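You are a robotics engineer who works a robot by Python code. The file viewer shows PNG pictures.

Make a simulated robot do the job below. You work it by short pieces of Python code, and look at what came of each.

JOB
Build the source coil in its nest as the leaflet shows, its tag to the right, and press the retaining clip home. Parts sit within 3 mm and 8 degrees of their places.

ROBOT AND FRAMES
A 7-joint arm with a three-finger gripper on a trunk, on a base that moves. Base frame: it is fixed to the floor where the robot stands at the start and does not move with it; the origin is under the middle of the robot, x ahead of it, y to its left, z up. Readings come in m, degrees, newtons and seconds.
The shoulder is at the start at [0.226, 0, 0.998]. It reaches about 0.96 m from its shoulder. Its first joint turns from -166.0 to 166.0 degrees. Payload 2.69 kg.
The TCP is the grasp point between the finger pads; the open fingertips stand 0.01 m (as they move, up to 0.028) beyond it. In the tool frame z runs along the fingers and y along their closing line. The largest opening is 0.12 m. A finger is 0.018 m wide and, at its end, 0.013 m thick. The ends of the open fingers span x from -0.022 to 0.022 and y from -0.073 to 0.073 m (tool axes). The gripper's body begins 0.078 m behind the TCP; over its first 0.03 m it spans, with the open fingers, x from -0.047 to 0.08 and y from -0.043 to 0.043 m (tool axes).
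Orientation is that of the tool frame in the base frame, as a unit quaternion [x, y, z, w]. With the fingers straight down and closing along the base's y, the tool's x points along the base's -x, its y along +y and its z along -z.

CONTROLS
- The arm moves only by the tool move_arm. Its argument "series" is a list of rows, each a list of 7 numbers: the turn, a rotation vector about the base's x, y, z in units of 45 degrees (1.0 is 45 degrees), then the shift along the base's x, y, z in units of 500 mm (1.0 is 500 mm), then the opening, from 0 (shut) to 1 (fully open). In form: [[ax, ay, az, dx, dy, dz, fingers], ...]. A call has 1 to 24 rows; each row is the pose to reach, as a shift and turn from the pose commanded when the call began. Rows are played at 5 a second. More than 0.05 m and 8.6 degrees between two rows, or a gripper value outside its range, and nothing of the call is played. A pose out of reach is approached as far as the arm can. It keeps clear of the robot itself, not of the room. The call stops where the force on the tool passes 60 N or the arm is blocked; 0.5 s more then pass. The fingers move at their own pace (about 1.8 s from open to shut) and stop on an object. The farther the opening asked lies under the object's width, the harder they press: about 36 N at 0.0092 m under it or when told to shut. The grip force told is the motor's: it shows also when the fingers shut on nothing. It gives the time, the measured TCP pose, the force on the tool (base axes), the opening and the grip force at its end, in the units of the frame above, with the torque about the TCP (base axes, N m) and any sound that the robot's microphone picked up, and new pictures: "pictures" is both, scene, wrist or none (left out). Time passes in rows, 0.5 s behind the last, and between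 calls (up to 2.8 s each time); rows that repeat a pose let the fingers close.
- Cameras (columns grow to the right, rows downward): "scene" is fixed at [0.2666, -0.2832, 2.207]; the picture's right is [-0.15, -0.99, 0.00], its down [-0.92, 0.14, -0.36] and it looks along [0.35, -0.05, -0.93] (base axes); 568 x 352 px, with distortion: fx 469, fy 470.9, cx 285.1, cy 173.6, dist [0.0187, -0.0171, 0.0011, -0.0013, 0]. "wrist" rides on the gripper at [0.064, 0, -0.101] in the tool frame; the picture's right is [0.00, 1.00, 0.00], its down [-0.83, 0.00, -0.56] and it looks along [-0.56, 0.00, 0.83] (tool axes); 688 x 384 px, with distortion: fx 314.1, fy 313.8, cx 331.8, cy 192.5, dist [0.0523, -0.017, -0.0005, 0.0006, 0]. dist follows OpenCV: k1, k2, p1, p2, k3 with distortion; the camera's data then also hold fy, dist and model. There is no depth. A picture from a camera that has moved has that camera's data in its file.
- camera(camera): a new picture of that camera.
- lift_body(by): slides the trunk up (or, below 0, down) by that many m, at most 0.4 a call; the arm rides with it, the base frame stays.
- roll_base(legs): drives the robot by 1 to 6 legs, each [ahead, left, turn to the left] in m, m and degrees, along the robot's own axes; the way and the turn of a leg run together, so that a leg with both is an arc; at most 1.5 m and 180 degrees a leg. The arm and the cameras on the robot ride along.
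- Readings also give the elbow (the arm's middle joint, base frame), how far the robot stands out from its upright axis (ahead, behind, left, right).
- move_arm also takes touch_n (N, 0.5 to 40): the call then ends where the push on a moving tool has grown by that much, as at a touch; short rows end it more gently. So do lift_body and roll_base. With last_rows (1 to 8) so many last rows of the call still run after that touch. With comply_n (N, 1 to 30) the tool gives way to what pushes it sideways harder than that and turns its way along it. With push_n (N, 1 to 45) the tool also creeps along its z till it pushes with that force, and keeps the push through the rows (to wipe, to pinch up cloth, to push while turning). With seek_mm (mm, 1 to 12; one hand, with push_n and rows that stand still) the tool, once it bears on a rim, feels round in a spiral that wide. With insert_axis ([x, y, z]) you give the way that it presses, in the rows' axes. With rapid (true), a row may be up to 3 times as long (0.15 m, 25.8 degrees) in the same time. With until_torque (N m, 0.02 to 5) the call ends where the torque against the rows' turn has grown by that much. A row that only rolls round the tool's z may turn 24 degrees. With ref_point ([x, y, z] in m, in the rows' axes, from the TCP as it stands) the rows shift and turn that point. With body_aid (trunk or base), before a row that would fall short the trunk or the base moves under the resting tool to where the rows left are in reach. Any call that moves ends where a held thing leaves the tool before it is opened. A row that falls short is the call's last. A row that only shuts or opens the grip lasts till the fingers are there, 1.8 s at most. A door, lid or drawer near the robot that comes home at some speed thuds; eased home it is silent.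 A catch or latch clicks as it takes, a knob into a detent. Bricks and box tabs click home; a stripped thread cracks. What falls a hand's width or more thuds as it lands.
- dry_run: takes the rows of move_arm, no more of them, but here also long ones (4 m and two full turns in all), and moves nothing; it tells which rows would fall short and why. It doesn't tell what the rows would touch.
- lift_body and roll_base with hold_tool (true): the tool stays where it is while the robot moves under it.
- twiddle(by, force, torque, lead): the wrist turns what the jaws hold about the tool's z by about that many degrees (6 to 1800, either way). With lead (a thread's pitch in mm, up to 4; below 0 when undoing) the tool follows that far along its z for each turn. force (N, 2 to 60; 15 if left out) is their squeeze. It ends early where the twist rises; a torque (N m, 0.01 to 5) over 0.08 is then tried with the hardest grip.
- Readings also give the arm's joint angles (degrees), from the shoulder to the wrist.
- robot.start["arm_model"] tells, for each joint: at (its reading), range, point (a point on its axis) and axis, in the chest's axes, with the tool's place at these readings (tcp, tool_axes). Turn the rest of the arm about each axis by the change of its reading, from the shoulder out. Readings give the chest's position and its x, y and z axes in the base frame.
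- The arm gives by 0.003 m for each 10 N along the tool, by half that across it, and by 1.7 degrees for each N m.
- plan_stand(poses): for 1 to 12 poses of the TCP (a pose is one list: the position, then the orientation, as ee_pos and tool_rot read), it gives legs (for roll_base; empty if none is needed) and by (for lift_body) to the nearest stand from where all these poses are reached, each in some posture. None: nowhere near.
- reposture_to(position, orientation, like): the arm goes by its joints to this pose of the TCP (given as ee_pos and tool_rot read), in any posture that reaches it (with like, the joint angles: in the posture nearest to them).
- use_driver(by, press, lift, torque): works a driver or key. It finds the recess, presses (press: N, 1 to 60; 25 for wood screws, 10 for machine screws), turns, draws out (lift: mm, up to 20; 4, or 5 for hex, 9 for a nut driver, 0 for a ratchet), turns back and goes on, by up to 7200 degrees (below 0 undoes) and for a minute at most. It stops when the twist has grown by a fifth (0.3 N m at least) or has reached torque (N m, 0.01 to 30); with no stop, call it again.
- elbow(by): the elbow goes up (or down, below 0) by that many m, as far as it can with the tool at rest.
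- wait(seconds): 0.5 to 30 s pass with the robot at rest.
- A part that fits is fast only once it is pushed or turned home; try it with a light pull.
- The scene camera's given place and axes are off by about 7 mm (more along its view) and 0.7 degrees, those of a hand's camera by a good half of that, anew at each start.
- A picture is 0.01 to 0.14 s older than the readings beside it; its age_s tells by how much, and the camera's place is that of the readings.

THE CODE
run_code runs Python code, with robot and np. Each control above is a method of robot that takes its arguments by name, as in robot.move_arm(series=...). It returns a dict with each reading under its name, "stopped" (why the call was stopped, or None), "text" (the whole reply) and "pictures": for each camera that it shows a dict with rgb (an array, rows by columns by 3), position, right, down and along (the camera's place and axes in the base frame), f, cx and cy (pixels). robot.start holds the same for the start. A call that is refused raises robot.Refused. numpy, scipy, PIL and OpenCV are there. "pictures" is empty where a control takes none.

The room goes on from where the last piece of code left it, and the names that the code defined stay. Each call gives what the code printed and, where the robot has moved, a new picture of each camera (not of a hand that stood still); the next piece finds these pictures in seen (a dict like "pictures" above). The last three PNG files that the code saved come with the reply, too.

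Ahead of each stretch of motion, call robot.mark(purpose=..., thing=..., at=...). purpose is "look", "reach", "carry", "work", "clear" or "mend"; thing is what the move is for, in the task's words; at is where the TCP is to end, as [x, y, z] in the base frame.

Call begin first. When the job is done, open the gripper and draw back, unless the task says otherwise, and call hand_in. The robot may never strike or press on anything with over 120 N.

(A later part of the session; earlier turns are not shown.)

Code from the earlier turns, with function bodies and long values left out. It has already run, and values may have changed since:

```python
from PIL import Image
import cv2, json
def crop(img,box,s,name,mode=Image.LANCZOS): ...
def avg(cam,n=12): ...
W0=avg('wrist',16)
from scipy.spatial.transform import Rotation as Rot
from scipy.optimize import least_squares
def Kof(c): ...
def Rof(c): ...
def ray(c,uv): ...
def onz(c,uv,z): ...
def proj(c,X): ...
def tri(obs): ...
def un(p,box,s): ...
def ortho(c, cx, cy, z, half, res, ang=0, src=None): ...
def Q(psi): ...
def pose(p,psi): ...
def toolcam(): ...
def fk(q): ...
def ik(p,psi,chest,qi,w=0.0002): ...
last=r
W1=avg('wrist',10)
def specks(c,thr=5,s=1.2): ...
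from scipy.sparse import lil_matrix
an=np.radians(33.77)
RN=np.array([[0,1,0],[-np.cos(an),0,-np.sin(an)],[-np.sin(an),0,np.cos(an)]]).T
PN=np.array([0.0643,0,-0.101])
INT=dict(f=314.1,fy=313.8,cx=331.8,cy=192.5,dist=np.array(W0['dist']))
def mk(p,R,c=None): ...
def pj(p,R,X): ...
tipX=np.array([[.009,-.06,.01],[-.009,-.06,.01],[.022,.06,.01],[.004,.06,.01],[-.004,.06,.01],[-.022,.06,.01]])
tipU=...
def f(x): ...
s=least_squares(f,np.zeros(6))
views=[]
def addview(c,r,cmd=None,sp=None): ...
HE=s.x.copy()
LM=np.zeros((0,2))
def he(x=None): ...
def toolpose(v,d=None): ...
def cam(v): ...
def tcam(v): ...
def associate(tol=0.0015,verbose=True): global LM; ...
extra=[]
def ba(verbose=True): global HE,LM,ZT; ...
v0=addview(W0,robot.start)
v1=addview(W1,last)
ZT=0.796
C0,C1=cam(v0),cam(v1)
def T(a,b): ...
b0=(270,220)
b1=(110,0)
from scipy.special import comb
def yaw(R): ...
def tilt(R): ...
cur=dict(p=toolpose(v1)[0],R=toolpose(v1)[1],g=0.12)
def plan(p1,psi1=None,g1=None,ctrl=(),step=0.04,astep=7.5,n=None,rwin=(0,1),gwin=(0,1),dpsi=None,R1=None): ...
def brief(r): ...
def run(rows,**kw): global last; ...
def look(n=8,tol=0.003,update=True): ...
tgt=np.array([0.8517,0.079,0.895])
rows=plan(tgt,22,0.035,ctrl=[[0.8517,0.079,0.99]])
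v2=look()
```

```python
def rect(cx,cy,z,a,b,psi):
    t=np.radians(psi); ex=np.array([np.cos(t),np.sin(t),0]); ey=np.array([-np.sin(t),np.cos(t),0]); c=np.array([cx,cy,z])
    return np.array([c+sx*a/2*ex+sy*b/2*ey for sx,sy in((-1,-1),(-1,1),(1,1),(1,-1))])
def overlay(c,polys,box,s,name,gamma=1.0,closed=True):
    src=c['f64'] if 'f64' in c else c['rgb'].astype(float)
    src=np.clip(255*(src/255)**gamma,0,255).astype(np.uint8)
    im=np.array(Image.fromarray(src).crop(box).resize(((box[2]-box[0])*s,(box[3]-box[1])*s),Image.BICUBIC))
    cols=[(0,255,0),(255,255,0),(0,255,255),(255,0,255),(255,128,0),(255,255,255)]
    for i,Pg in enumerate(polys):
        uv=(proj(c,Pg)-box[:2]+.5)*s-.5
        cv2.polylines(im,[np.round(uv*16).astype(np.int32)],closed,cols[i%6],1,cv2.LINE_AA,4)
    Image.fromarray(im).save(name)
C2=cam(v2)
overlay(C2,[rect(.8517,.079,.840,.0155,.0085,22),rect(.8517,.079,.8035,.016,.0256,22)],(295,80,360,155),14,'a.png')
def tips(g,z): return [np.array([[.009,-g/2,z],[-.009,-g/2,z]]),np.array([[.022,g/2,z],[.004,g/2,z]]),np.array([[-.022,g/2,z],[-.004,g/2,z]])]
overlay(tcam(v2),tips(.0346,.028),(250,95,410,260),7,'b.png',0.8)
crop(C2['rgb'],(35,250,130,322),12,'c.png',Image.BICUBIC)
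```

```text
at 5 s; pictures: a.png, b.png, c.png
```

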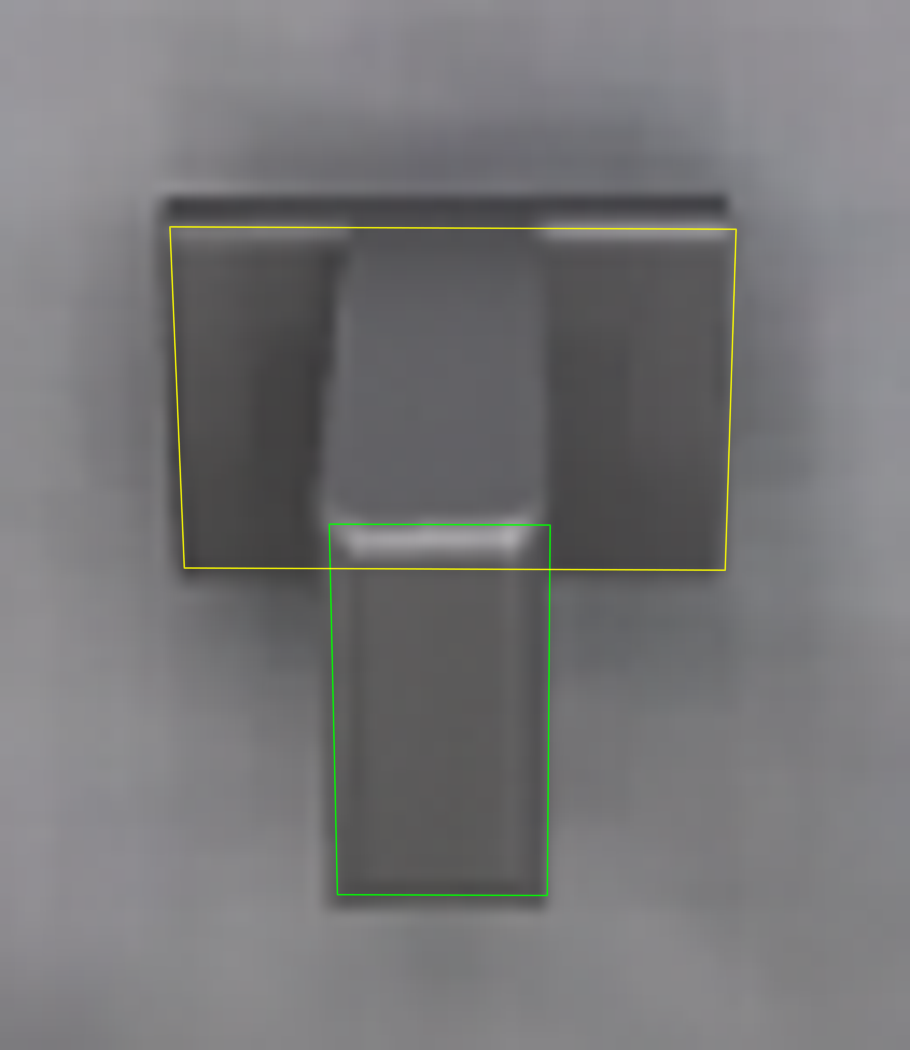

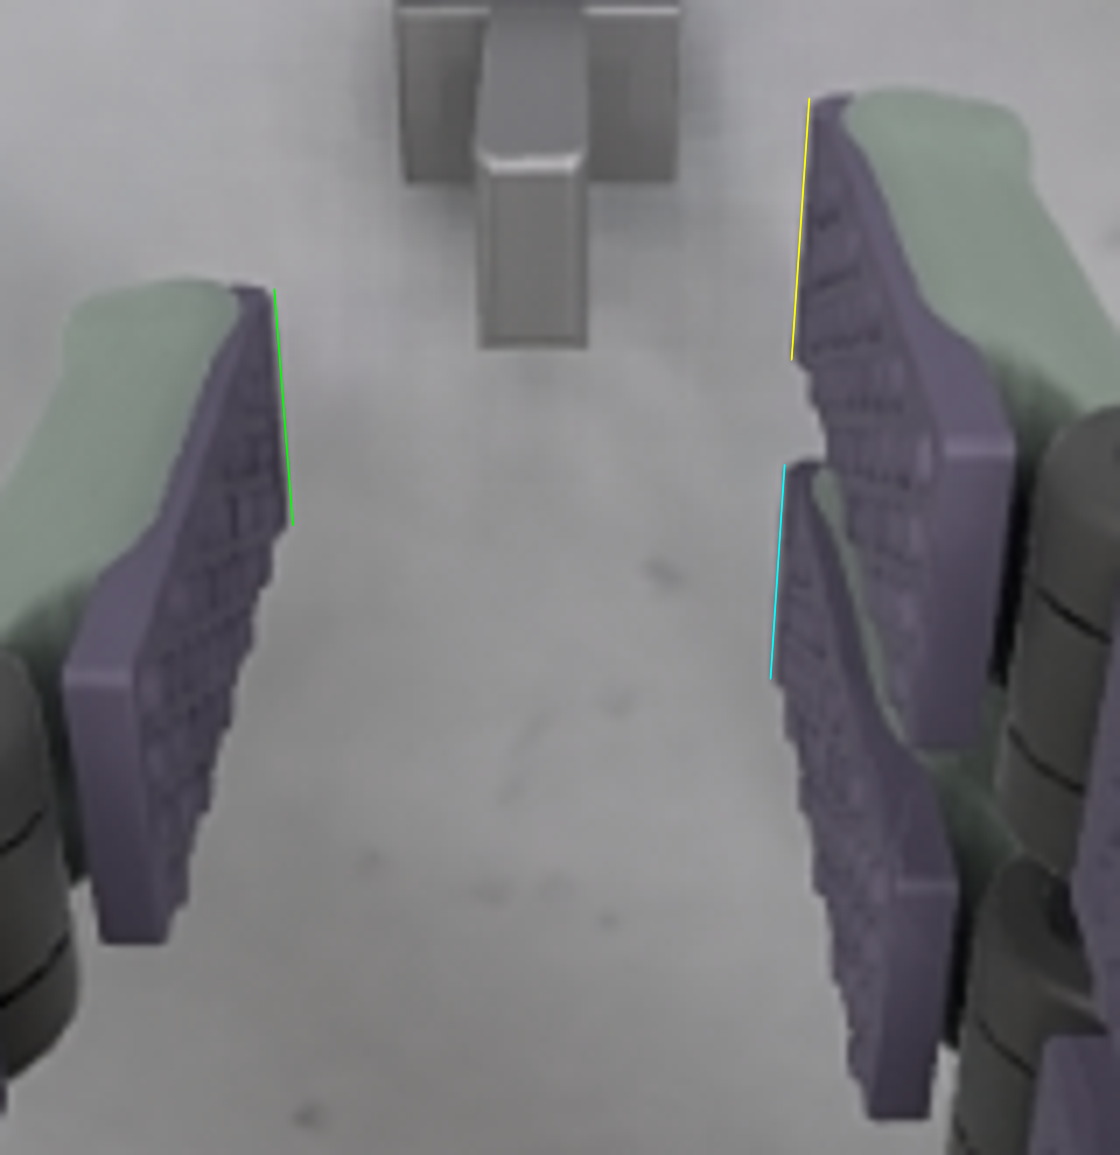

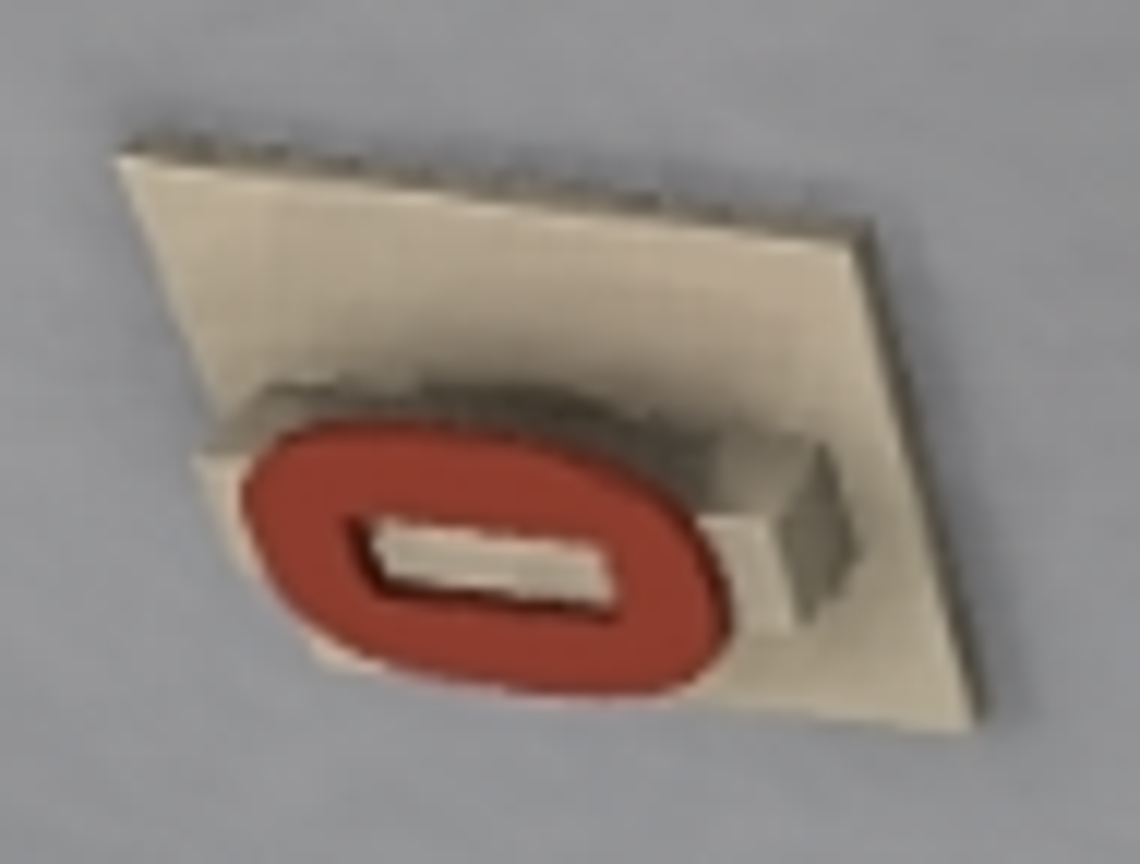

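```python
rows=plan([0.8520,0.0789,0.843],22,0.020,n=4)
rows+= [rows[-1][:6]+[0.002/0.12]]*2
run(rows)
v3=look()
crop(v3['c']['rgb'],(230,70,430,260),6,'a.png',Image.BICUBIC)
```

```text
{'stopped': None, 'time_s': 6.8, 'ee_pos': [0.8539, 0.0789, 0.8431], 'tool_rot': [-0.189, 0.982, 0.002, 0.0], 'contact_force': [-0.1, -0.4, 1.0], 'mean force': [-0.1, -0.36, -0.35], 'moment': [-0.01, 0.03, 0.04], 'grip_width': 0.0088, 'grip_force': 36.7, 'joint angles': [-61.5, 100.1, 77.7, 140.0, 74.1, 90.2, 78.5], 'elbow': [0.7554, 0.4247, 1.0706], "joints allow a turn about the tool's z of": [90.0, -260.0], 'chest position': [0.456, 0.1315, 0.9972]}
expected [0.852  0.0789 0.843 ] 22.0
landmarks 53 [25, 47, 32, 26]
HE mm [ 4.64  2.1  -6.84] deg [-0.22  0.26 -0.14] ZT 0.7986 sd [0.33 0.3  0.38] [0.11 0.09 0.12] 0.73
0 25 med px 0.11 [ 0.05 -0.19 -0.27] [-0.   -0.01 -0.04]
1 47 med px 0.09 [0.27 0.13 0.14] [-0.05  0.   -0.06]
2 32 med px 0.08 [0.22 0.11 0.16] [ 0.01 -0.04 -0.02]
3 26 med px 0.11 [-0.3  -0.1  -0.12] [0.02 0.05 0.05]
tool [0.8534 0.0782 0.843 ] yaw 21.97 tilt [-0.08  0.19] | p1 [0.8534 0.0777 0.8431] p2 [0.8539 0.0789 0.8431] cmd [0.852  0.0789 0.843 ]
at 7 s; pictures: scene, wrist, a.png
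```

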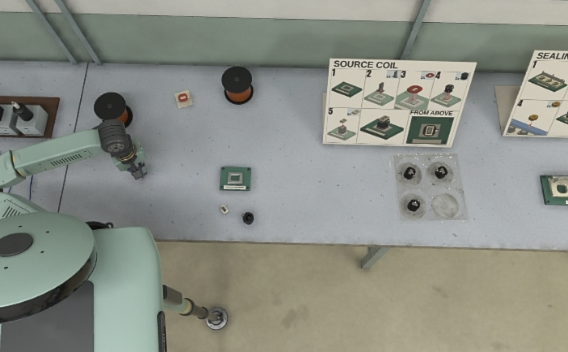

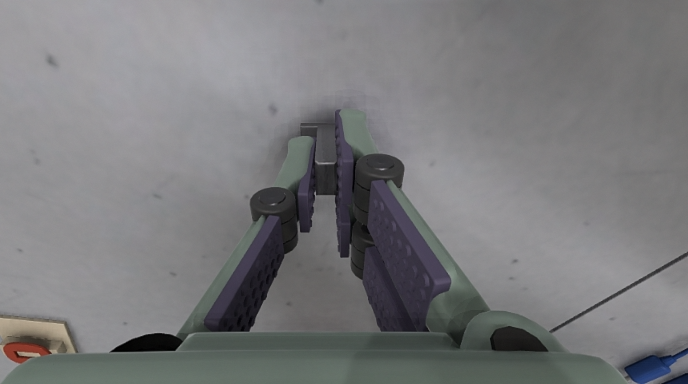

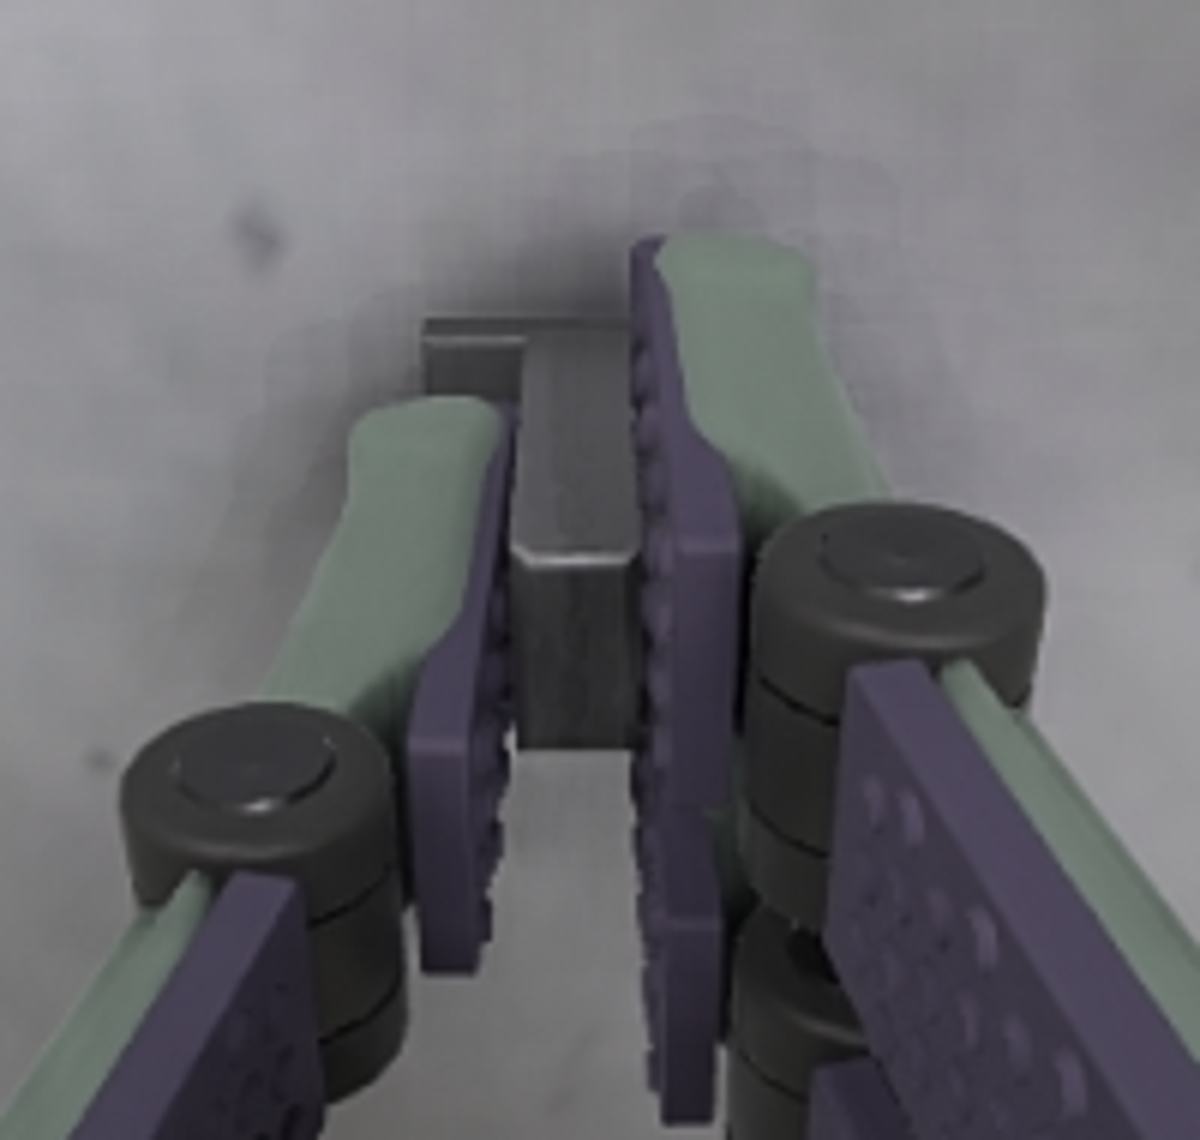

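```python
TC=tcam(v3)
def onplane(c,uv,ax,val):
    d=ray(c,uv);o=c['position'];t=(val-o[ax])/d[:,ax];return o+d*t[:,None]
b=(230,70)
print(onplane(TC,[un(p,b,6) for p in((513,550),(640,550),(638,750),(516,750))],2,0.843-0.8392))
print(onplane(TC,[un(p,b,6) for p in((423,340),(525,340))],2,0.843-0.8035),onplane(TC,[un((424,319),b,6)],2,0.843-ZT))
p,R=toolpose(v3); print(R.T@(np.array([0.852,0.0789,ZT])-p))
C0,C1=cam(v0),cam(v1)
b0=(270,220);b1=(110,0)
pk=np.array([tri([(C0,un(a,b0,16)),(C1,un(b,b1,10))])[0] for a,b in(((440,442),(410,150)),((705,470),(695,207)),((686,606),(712,410)),((418,582),(440,355)))])
fr=np.array([tri([(C0,un(a,b0,16)),(C1,un(b,b1,10))])[0] for a,b in(((362,370),(305,28)),((808,420),(778,122)),((755,672),(805,515)),((325,620),(368,420)))])
print(pk.mean(0),fr.mean(0))
overlay(C1,[rect(*pk.mean(0),.019,.028,-9.7),rect(*pk.mean(0),.037,.046,-9.7)],(110,0,230,80),10,'a.png')
```

```text
[[ 0.0088 -0.0041  0.0038]
 [ 0.0088  0.0044  0.0038]
 [-0.0074  0.0045  0.0038]
 [-0.0075 -0.0043  0.0038]]
[[ 0.009  -0.0129  0.0395]
 [ 0.0091 -0.0045  0.0395]] [[ 0.0089 -0.0133  0.0444]]
[0.001  0.001  0.0444]
[ 0.7926 -0.2129  0.8126] [ 0.7922 -0.2128  0.8124]
at 7 s; pictures: a.png
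```

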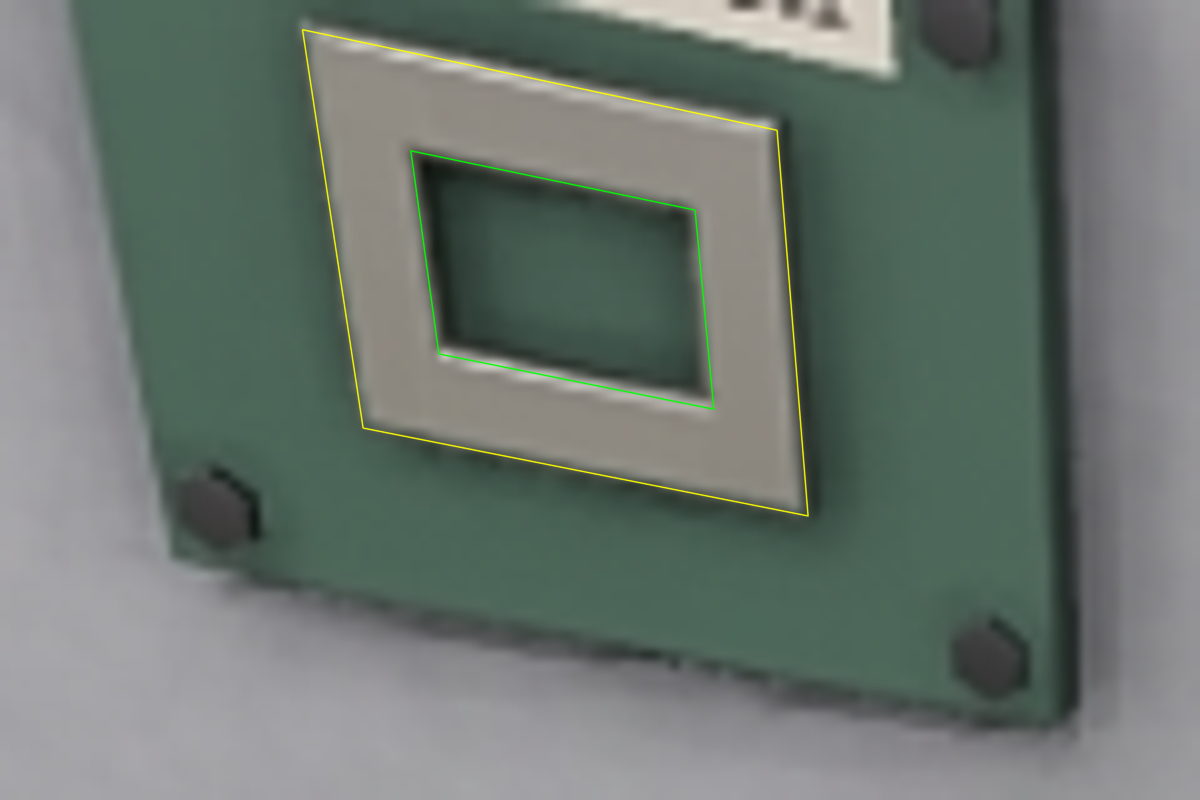

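```python
robot.mark(purpose="carry",thing="core",at=[0.7931,-0.2129,0.852])
tgt=np.array([0.7931,-0.2129,0.863])
rows=plan(tgt,-9.7,None,ctrl=[cur['p']+[0,0,0.09],tgt+[0,0,0.09],tgt+[0,0,0.04]],rwin=(0.12,0.85),step=0.036)
print(len(rows),robot.dry_run(series=rows)['text'])
run(rows)
v4=look()
C4=cam(v4)
overlay(C4,[rect(0.7923,-0.2128,.8125,.019,.028,-9.7),rect(0.7923,-0.2128,.8125,.037,.046,-9.7)],(250,70,400,210),8,'a.png')
crop(C4['rgb'],(0,0,688,384),2,'b.png')
```

```text
13 every row is in reach
{'stopped': None, 'time_s': 9.9, 'ee_pos': [0.7902, -0.2141, 0.8618], 'tool_rot': [0.084, 0.996, -0.001, 0.0], 'contact_force': [-1.2, -0.5, 0.4], 'moment': [0.01, -0.02, -0.02], 'grip_width': 0.0088, 'grip_force': 35.9, 'joint angles': [-5.6, 106.3, 83.7, 118.5, 72.8, 87.5, 76.2], 'elbow': [0.9029, 0.1328, 1.1044], "joints allow a turn about the tool's z of": [100.0, -250.0], 'chest position': [0.456, 0.1315, 0.9977]}
expected [ 0.7931 -0.2129  0.863 ] -9.7
landmarks 66 [31, 54, 32, 26, 31]
HE mm [ 4.49  2.15 -6.88] deg [-0.16  0.24 -0.06] ZT 0.7981 sd [0.29 0.25 0.37] [0.08 0.07 0.09] 0.59
1 54 med px 0.12 [ 0.27 -0.01 -0.15] [-0.03  0.   -0.06]
2 32 med px 0.09 [ 0.19  0.2  -0.05] [ 0.02 -0.04 -0.03]
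3 26 med px 0.1 [-0.4  -0.01 -0.37] [0.02 0.05 0.04]
4 31 med px 0.09 [ 0.12 -0.16  0.57] [-0.02  0.01 -0.02]
tool [ 0.7907 -0.214   0.8627] yaw -9.46 tilt [-0.02 -0.12] | p1 [ 0.791  -0.2137  0.8624] p2 [ 0.7902 -0.2141  0.8618] cmd [ 0.7931 -0.2129  0.863 ]
at 10 s; pictures: scene, wrist, a.png, b.png
```

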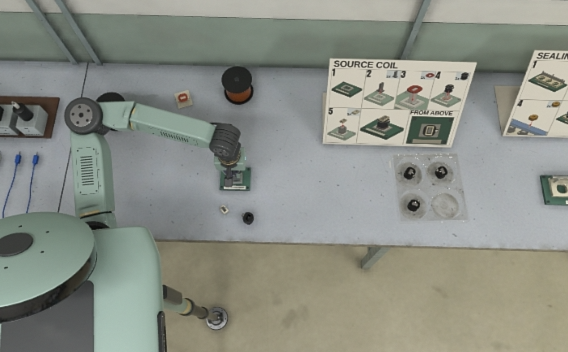

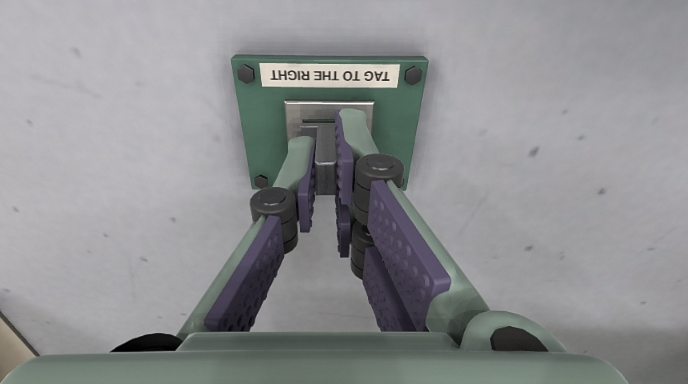

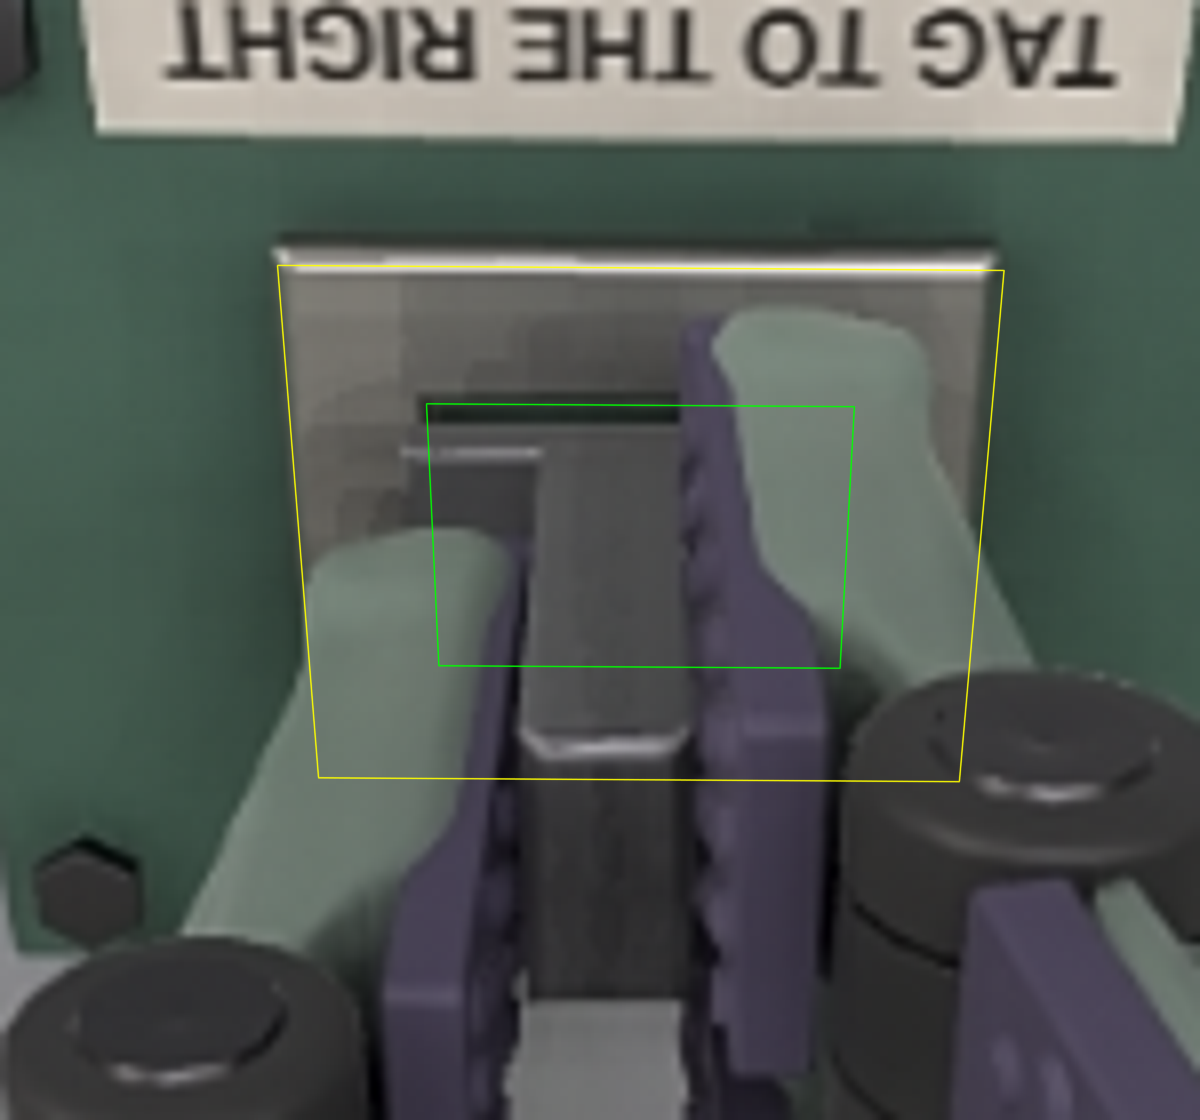

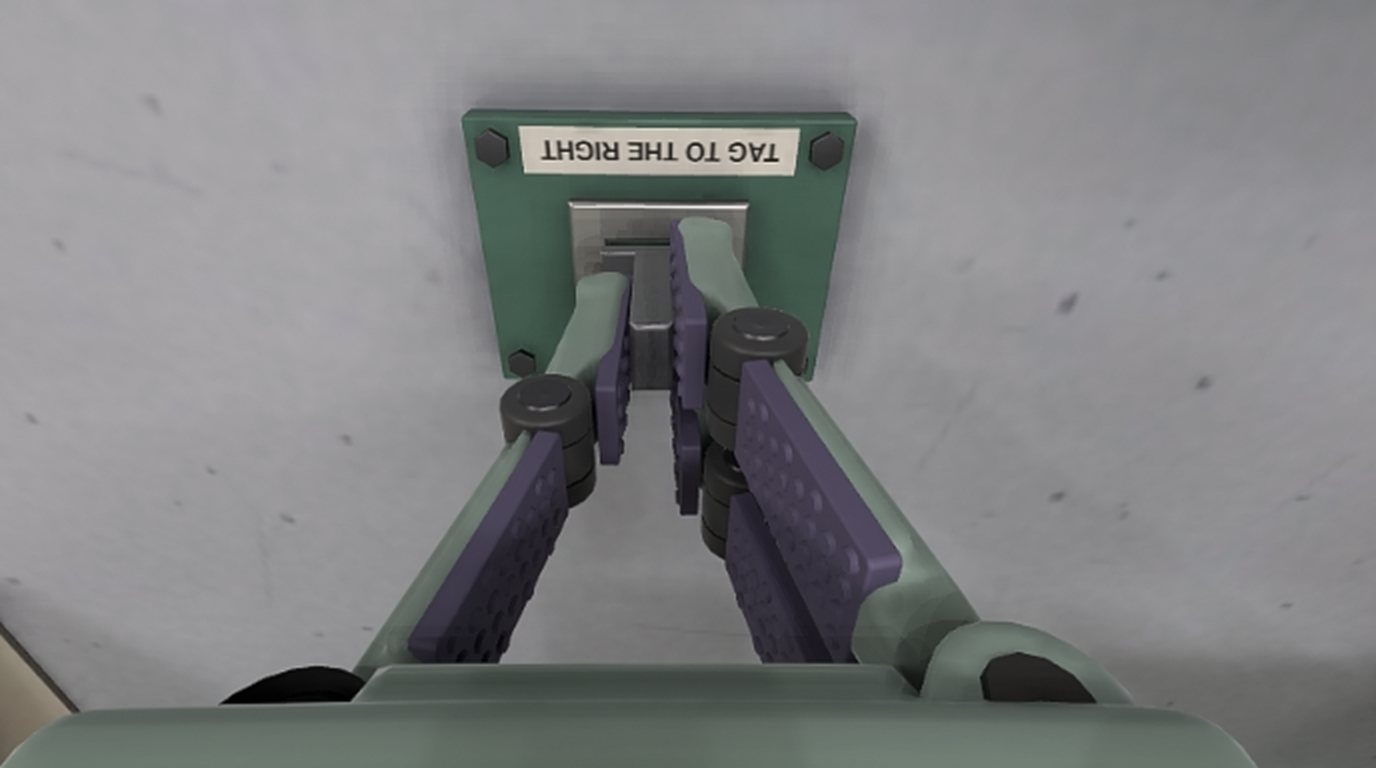

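```python
def nestfit():
    C0,C1,C4=cam(v0),cam(v1),cam(v4)
    b0=(270,220);b1=(110,0);b4=(250,70)
    o={'frNR':[(C0,un((358,362),b0,16)),(C1,un((303,24),b1,10)),(C4,un((274,250),b4,8))],
       'frNL':[(C0,un((812,415),b0,16)),(C1,un((780,118),b1,10)),(C4,un((997,256),b4,8))],
       'pkNR':[(C0,un((440,442),b0,16)),(C1,un((410,150),b1,10)),(C4,un((419,396),b4,8))],
       'labR':[(C0,un((260,280),b0,16)),(C4,un((97,133),b4,8))],
       'labL':[(C0,un((928,370),b0,16)),(C1,un((897,77),b1,10)),(C4,un((1176,143),b4,8))]}
    for k,ob in o.items(): print(k,*tri(ob))
    pk=np.array([tri([(C0,un(a,b0,16)),(C1,un(b,b1,10))])[0] for a,b in(((440,442),(410,150)),((705,470),(695,207)),((686,606),(712,410)),((418,582),(440,355)))])
    print(pk.mean(0))
nestfit()
crop(C4['rgb'],(222,45,340,200),8,'a.png',Image.BICUBIC);crop(C4['rgb'],(330,45,440,200),8,'b.png',Image.BICUBIC)
```

```text
frNR [ 0.7695 -0.2325  0.8116] [array([ 0.12, -0.07]), array([-0.18,  0.05]), array([-0.07,  0.08])]
frNL [ 0.7771 -0.1869  0.8114] [array([-0.13, -0.04]), array([-0.14,  0.36]), array([ 0.73, -0.67])]
pkNR [ 0.7803 -0.2251  0.8121] [array([-0.11, -0.04]), array([-0.12, -0.03]), array([0.55, 0.07])]
labR [ 0.7616 -0.2424  0.8082] [array([ 0.05, -0.01]), array([-0.15,  0.05])]
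labL [ 0.7732 -0.175   0.8087] [array([-0.12, -0.15]), array([-0.18,  0.08]), array([0.81, 0.14])]
[ 0.7921 -0.2128  0.8122]
at 10 s; pictures: a.png, b.png
```

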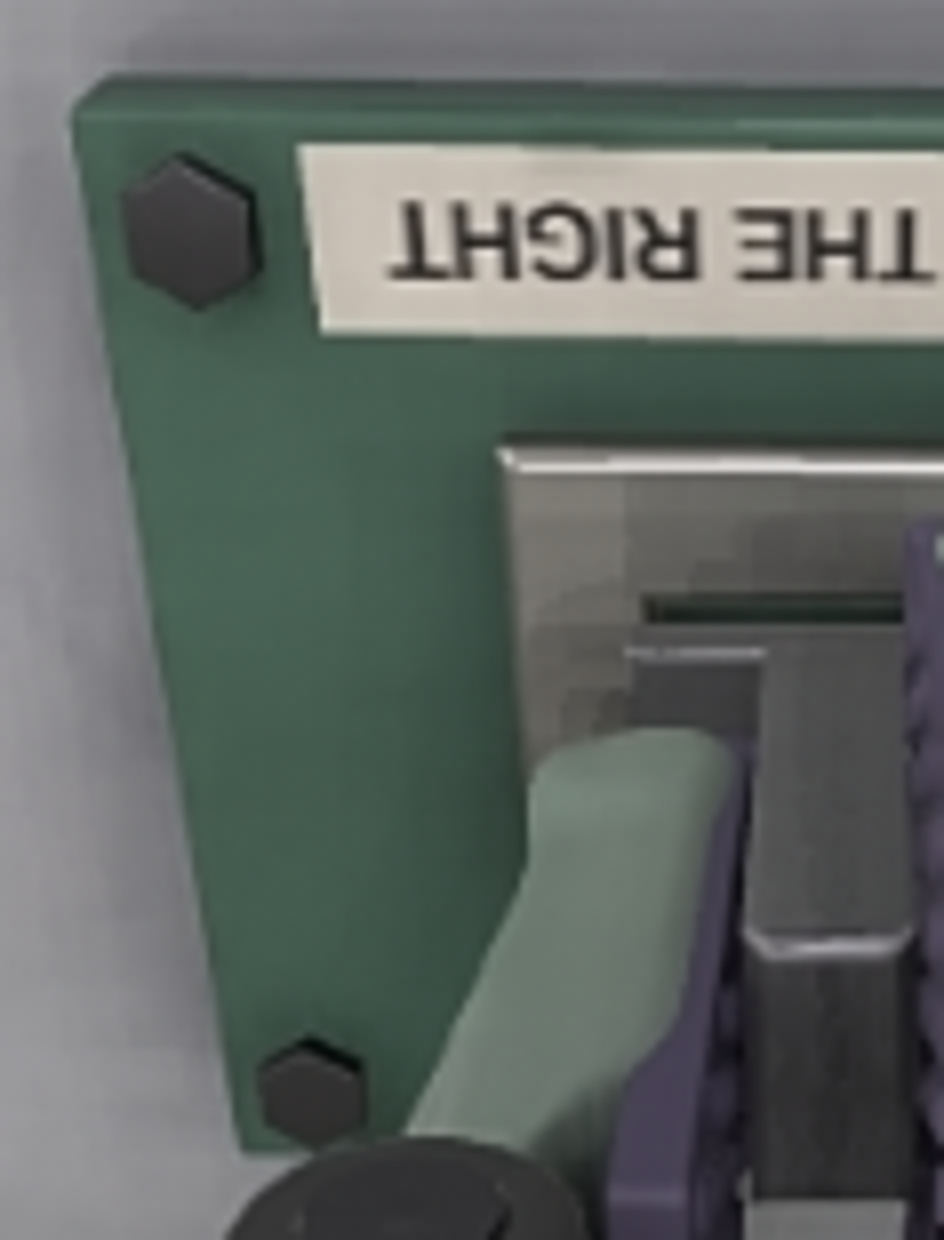

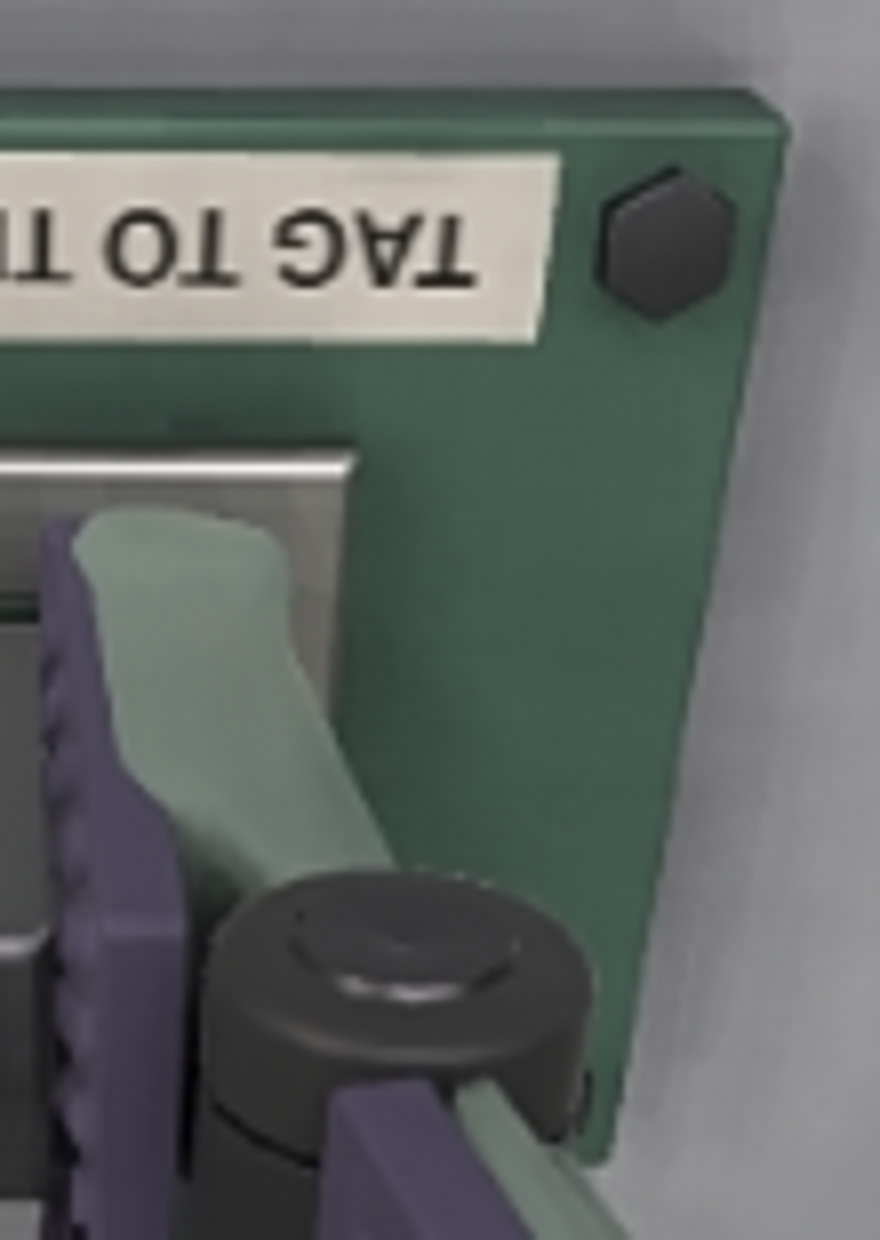

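```python
pl=onz(C4,[un((72,118),(222,45),8),un((792,132),(330,45),8),un((610,1167),(330,45),8),un((241,1152),(222,45),8)],0.8075);print(pl,pl.mean(0))
print(np.degrees(np.arctan2(*(pl[1]-pl[0])[[1,0]])),np.degrees(np.arctan2(*(pl[2]-pl[3])[[1,0]])))
f4=onz(C4,[un((274,250),(250,70),8),un((997,256),(250,70),8),un((419,396),(250,70),8)],0.812);print(f4)
NPSI=-9.7; t=np.radians(NPSI); NX=np.array([np.cos(t),np.sin(t),0]); NY=np.array([-np.sin(t),np.cos(t),0])
N0=np.array([0.7920,-0.2130,0.812]); print((f4-N0)@np.array([NX,NY]).T,(pl-N0)@np.array([NX,NY]).T)
tgt=N0+0.0008*NX; tgt[2]=0.8595
d=tgt-cur['p']; print(d)
rv=[0,0,np.radians(NPSI-yaw(cur['R']))/np.radians(45)]
g=0.002/0.12
rows=[rv+[d[0]/.5,d[1]/.5,dz/.5,g] for dz in(-0.002,-0.004,-0.0065,-0.009,-0.011,-0.0125)]
r=run([list(map(float,x)) for x in rows],touch_n=4)
v5=look()
crop(v5['c']['rgb'],(250,70,400,210),8,'a.png',Image.BICUBIC)
```

```text
[[ 0.7473 -0.2536  0.8075]
 [ 0.7635 -0.1595  0.8075]
 [ 0.8374 -0.1723  0.8075]
 [ 0.8206 -0.2664  0.8075]] [ 0.7922 -0.2129  0.8075]
80.23364111437071 79.86038458177276
[[ 0.7694 -0.2324  0.812 ]
 [ 0.7772 -0.1873  0.812 ]
 [ 0.7802 -0.2254  0.812 ]]
[[-0.019  -0.0229]
 [-0.019   0.0228]
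 [-0.0095 -0.0142]] [[-0.0372 -0.0476]
 [-0.0371  0.048 ]
 [ 0.0379  0.0477]
 [ 0.0372 -0.0478]]
[ 0.0021  0.0009 -0.0032]
{'stopped': "stopped in row 5: the force on the tool changed by as much as was asked; the commanded pose now lies on the row's line, as far along as the tool got", 'time_s': 11.4, 'ee_pos': [0.7931, -0.2117, 0.8556], 'tool_rot': [0.087, 0.996, -0.004, -0.001], 'contact_force': [-1.7, -0.6, -0.6], 'moment': [-0.06, 0.07, 0.04], 'grip_width': 0.0088, 'grip_force': 36.5, 'joint angles': [-6.1, 105.6, 84.4, 118.8, 73.6, 86.9, 76.9], 'elbow': [0.9045, 0.1325, 1.1005], "joints allow a turn about the tool's z of": [100.0, -250.0], 'chest position': [0.4559, 0.1314, 0.9977], 'stopped in row 5': "the force on the tool changed by as much as was asked; the commanded pose now lies on the row's line, as far along as the tool got"}
0]
trunk travel left (down, up): [-0.575, 0.038]
robot x, y, heading: [0.3304, 0.1296, 0.0]
stands out: [0.646, 0.306, 0.306, 0.391]
chest position: [0.4559, 0.1314, 0.9977]
chest axes: [[1.0, -0.0001, 0.0], [0.0001, 1.0, 0.0001], [0.0, -0.0001, 1.0]]
stopped in row 5: the force on the tool changed by as much as was asked; the commanded pose now lies on the row's line, as far along as the tool got
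expected [ 0.7931 -0.2117  0.8556] -9.98
landmarks 76 [31, 55, 32, 26, 40, 38]
HE mm [ 4.48  2.11 -6.9 ] deg [-0.15  0.26 -0.06] ZT 0.7982 sd [0.28 0.24 0.37] [0.07 0.06 0.08] 0.55
2 32 med px 0.09 [0.19 0.17 0.01] [ 0.02 -0.04 -0.03]
3 26 med px 0.11 [-0.42 -0.03 -0.3 ] [0.01 0.04 0.04]
4 40 med px 0.08 [ 0.07 -0.04  0.67] [-0.05  0.01 -0.04]
5 38 med px 0.09 [ 0.07 -0.1  -0.25] [0.06 0.01 0.03]
tool [ 0.7934 -0.2126  0.8554] yaw -9.87 tilt [-0.18 -0.32] | p1 [ 0.7935 -0.2132  0.8557] p2 [ 0.7931 -0.2117  0.8556] cmd [ 0.7931 -0.2117  0.8556]
at 11 s; pictures: scene, wrist, a.png
```

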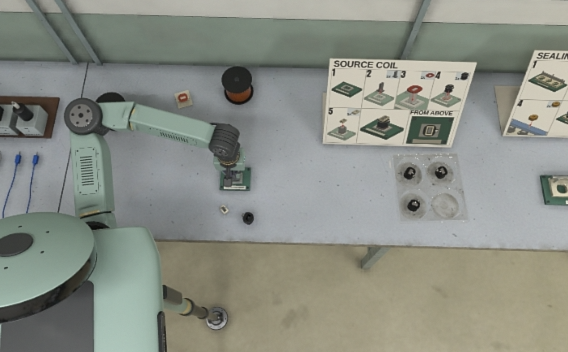

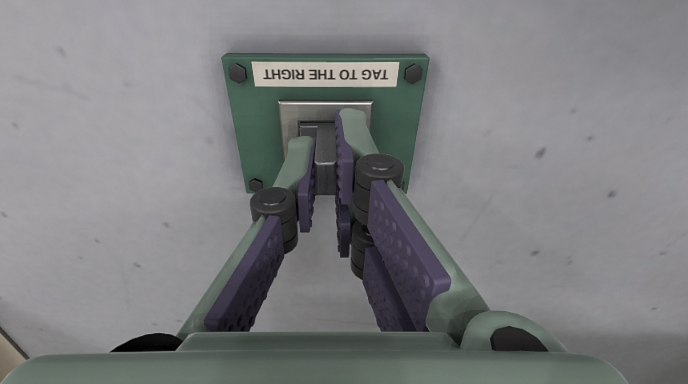

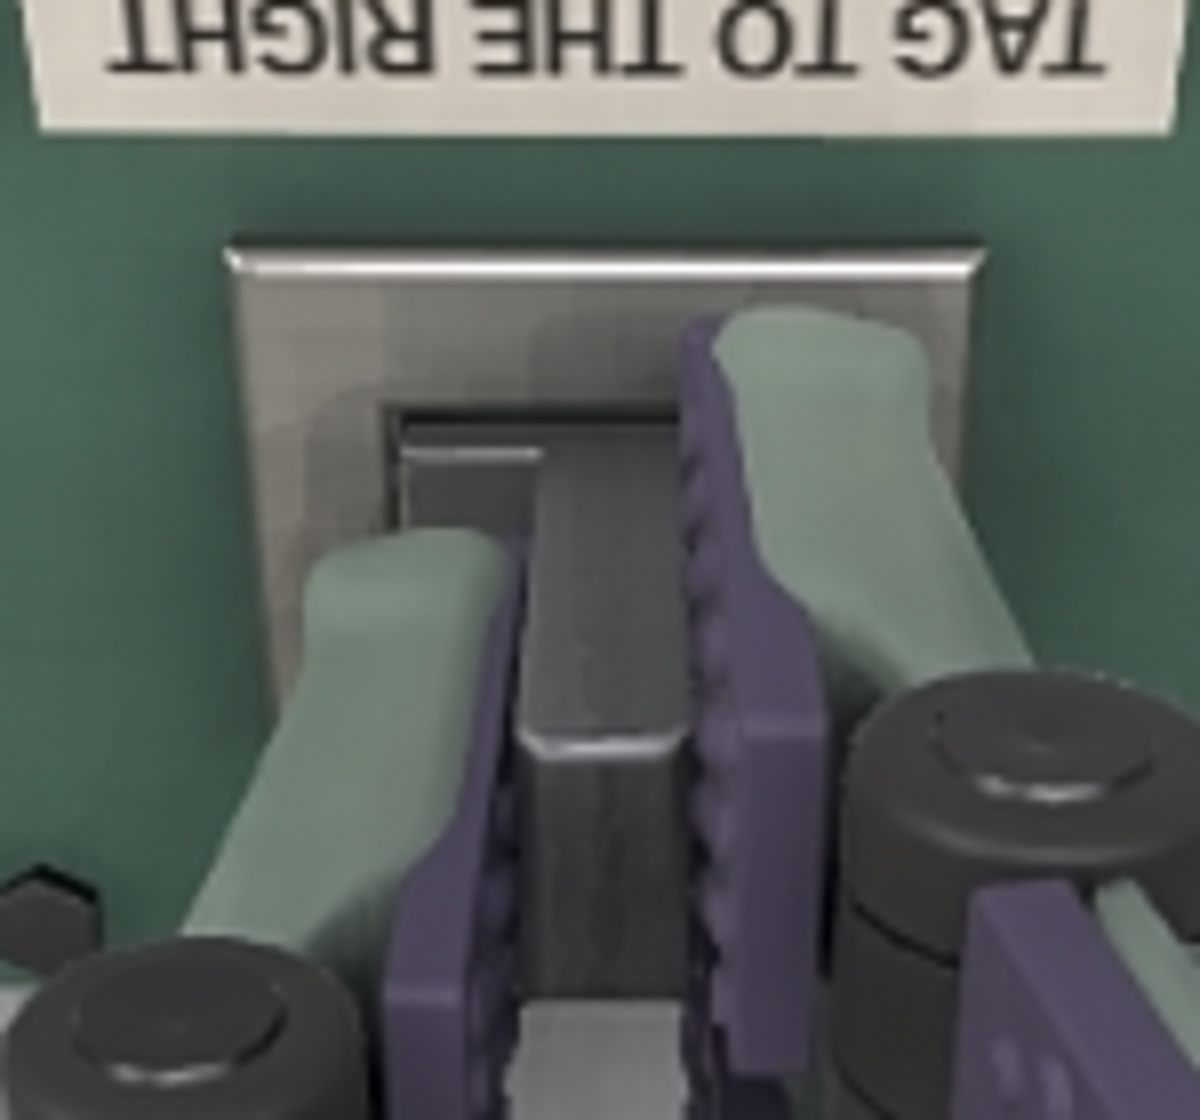

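```python
C5=cam(v5); TC=tcam(v5); b=(250,70)
p5,R5=toolpose(v5)
print('pocket corner',(onz(C5,[un((386,404),b,8)],0.812)-N0)@np.array([NX,NY]).T)
print('frame',(onz(C5,[un((224,248),b,8),un((987,251),b,8)],0.8115)-N0)@np.array([NX,NY]).T)
ft=onplane(TC,[un((401,453),b,8),un((541,454),b,8)],2,0.0396); print(ft)
fb=onplane(TC,[un((402,425),b,8)],2,0.0446); print(fb)
print((ft@R5.T+p5-N0)@np.array([NX,NY,[0,0,1]]).T,(fb@R5.T+p5-N0)@np.array([NX,NY,[0,0,1]]).T)
overlay(C5,[rect(*N0,.019,.0284,NPSI)],(285,105,345,150),20,'a.png',0.6)
overlay(cam(v1),[rect(*N0,.019,.0284,NPSI)],(140,5,195,50),20,'b.png',0.8)
overlay(cam(v0),[rect(*N0,.019,.0284,NPSI)],(285,235,325,268),24,'c.png',0.8)
```

```text
pocket corner [[-0.0096 -0.0138]]
frame [[-0.0192 -0.0231]
 [-0.019   0.0232]]
[[ 0.0091 -0.0131  0.0396]
 [ 0.0091 -0.0044  0.0396]]
[[ 0.0089 -0.0134  0.0446]]
[[-0.0079 -0.0126  0.0039]
 [-0.0079 -0.004   0.0038]] [[-0.0078 -0.013  -0.0011]]
at 11 s; pictures: a.png, b.png, c.png
```

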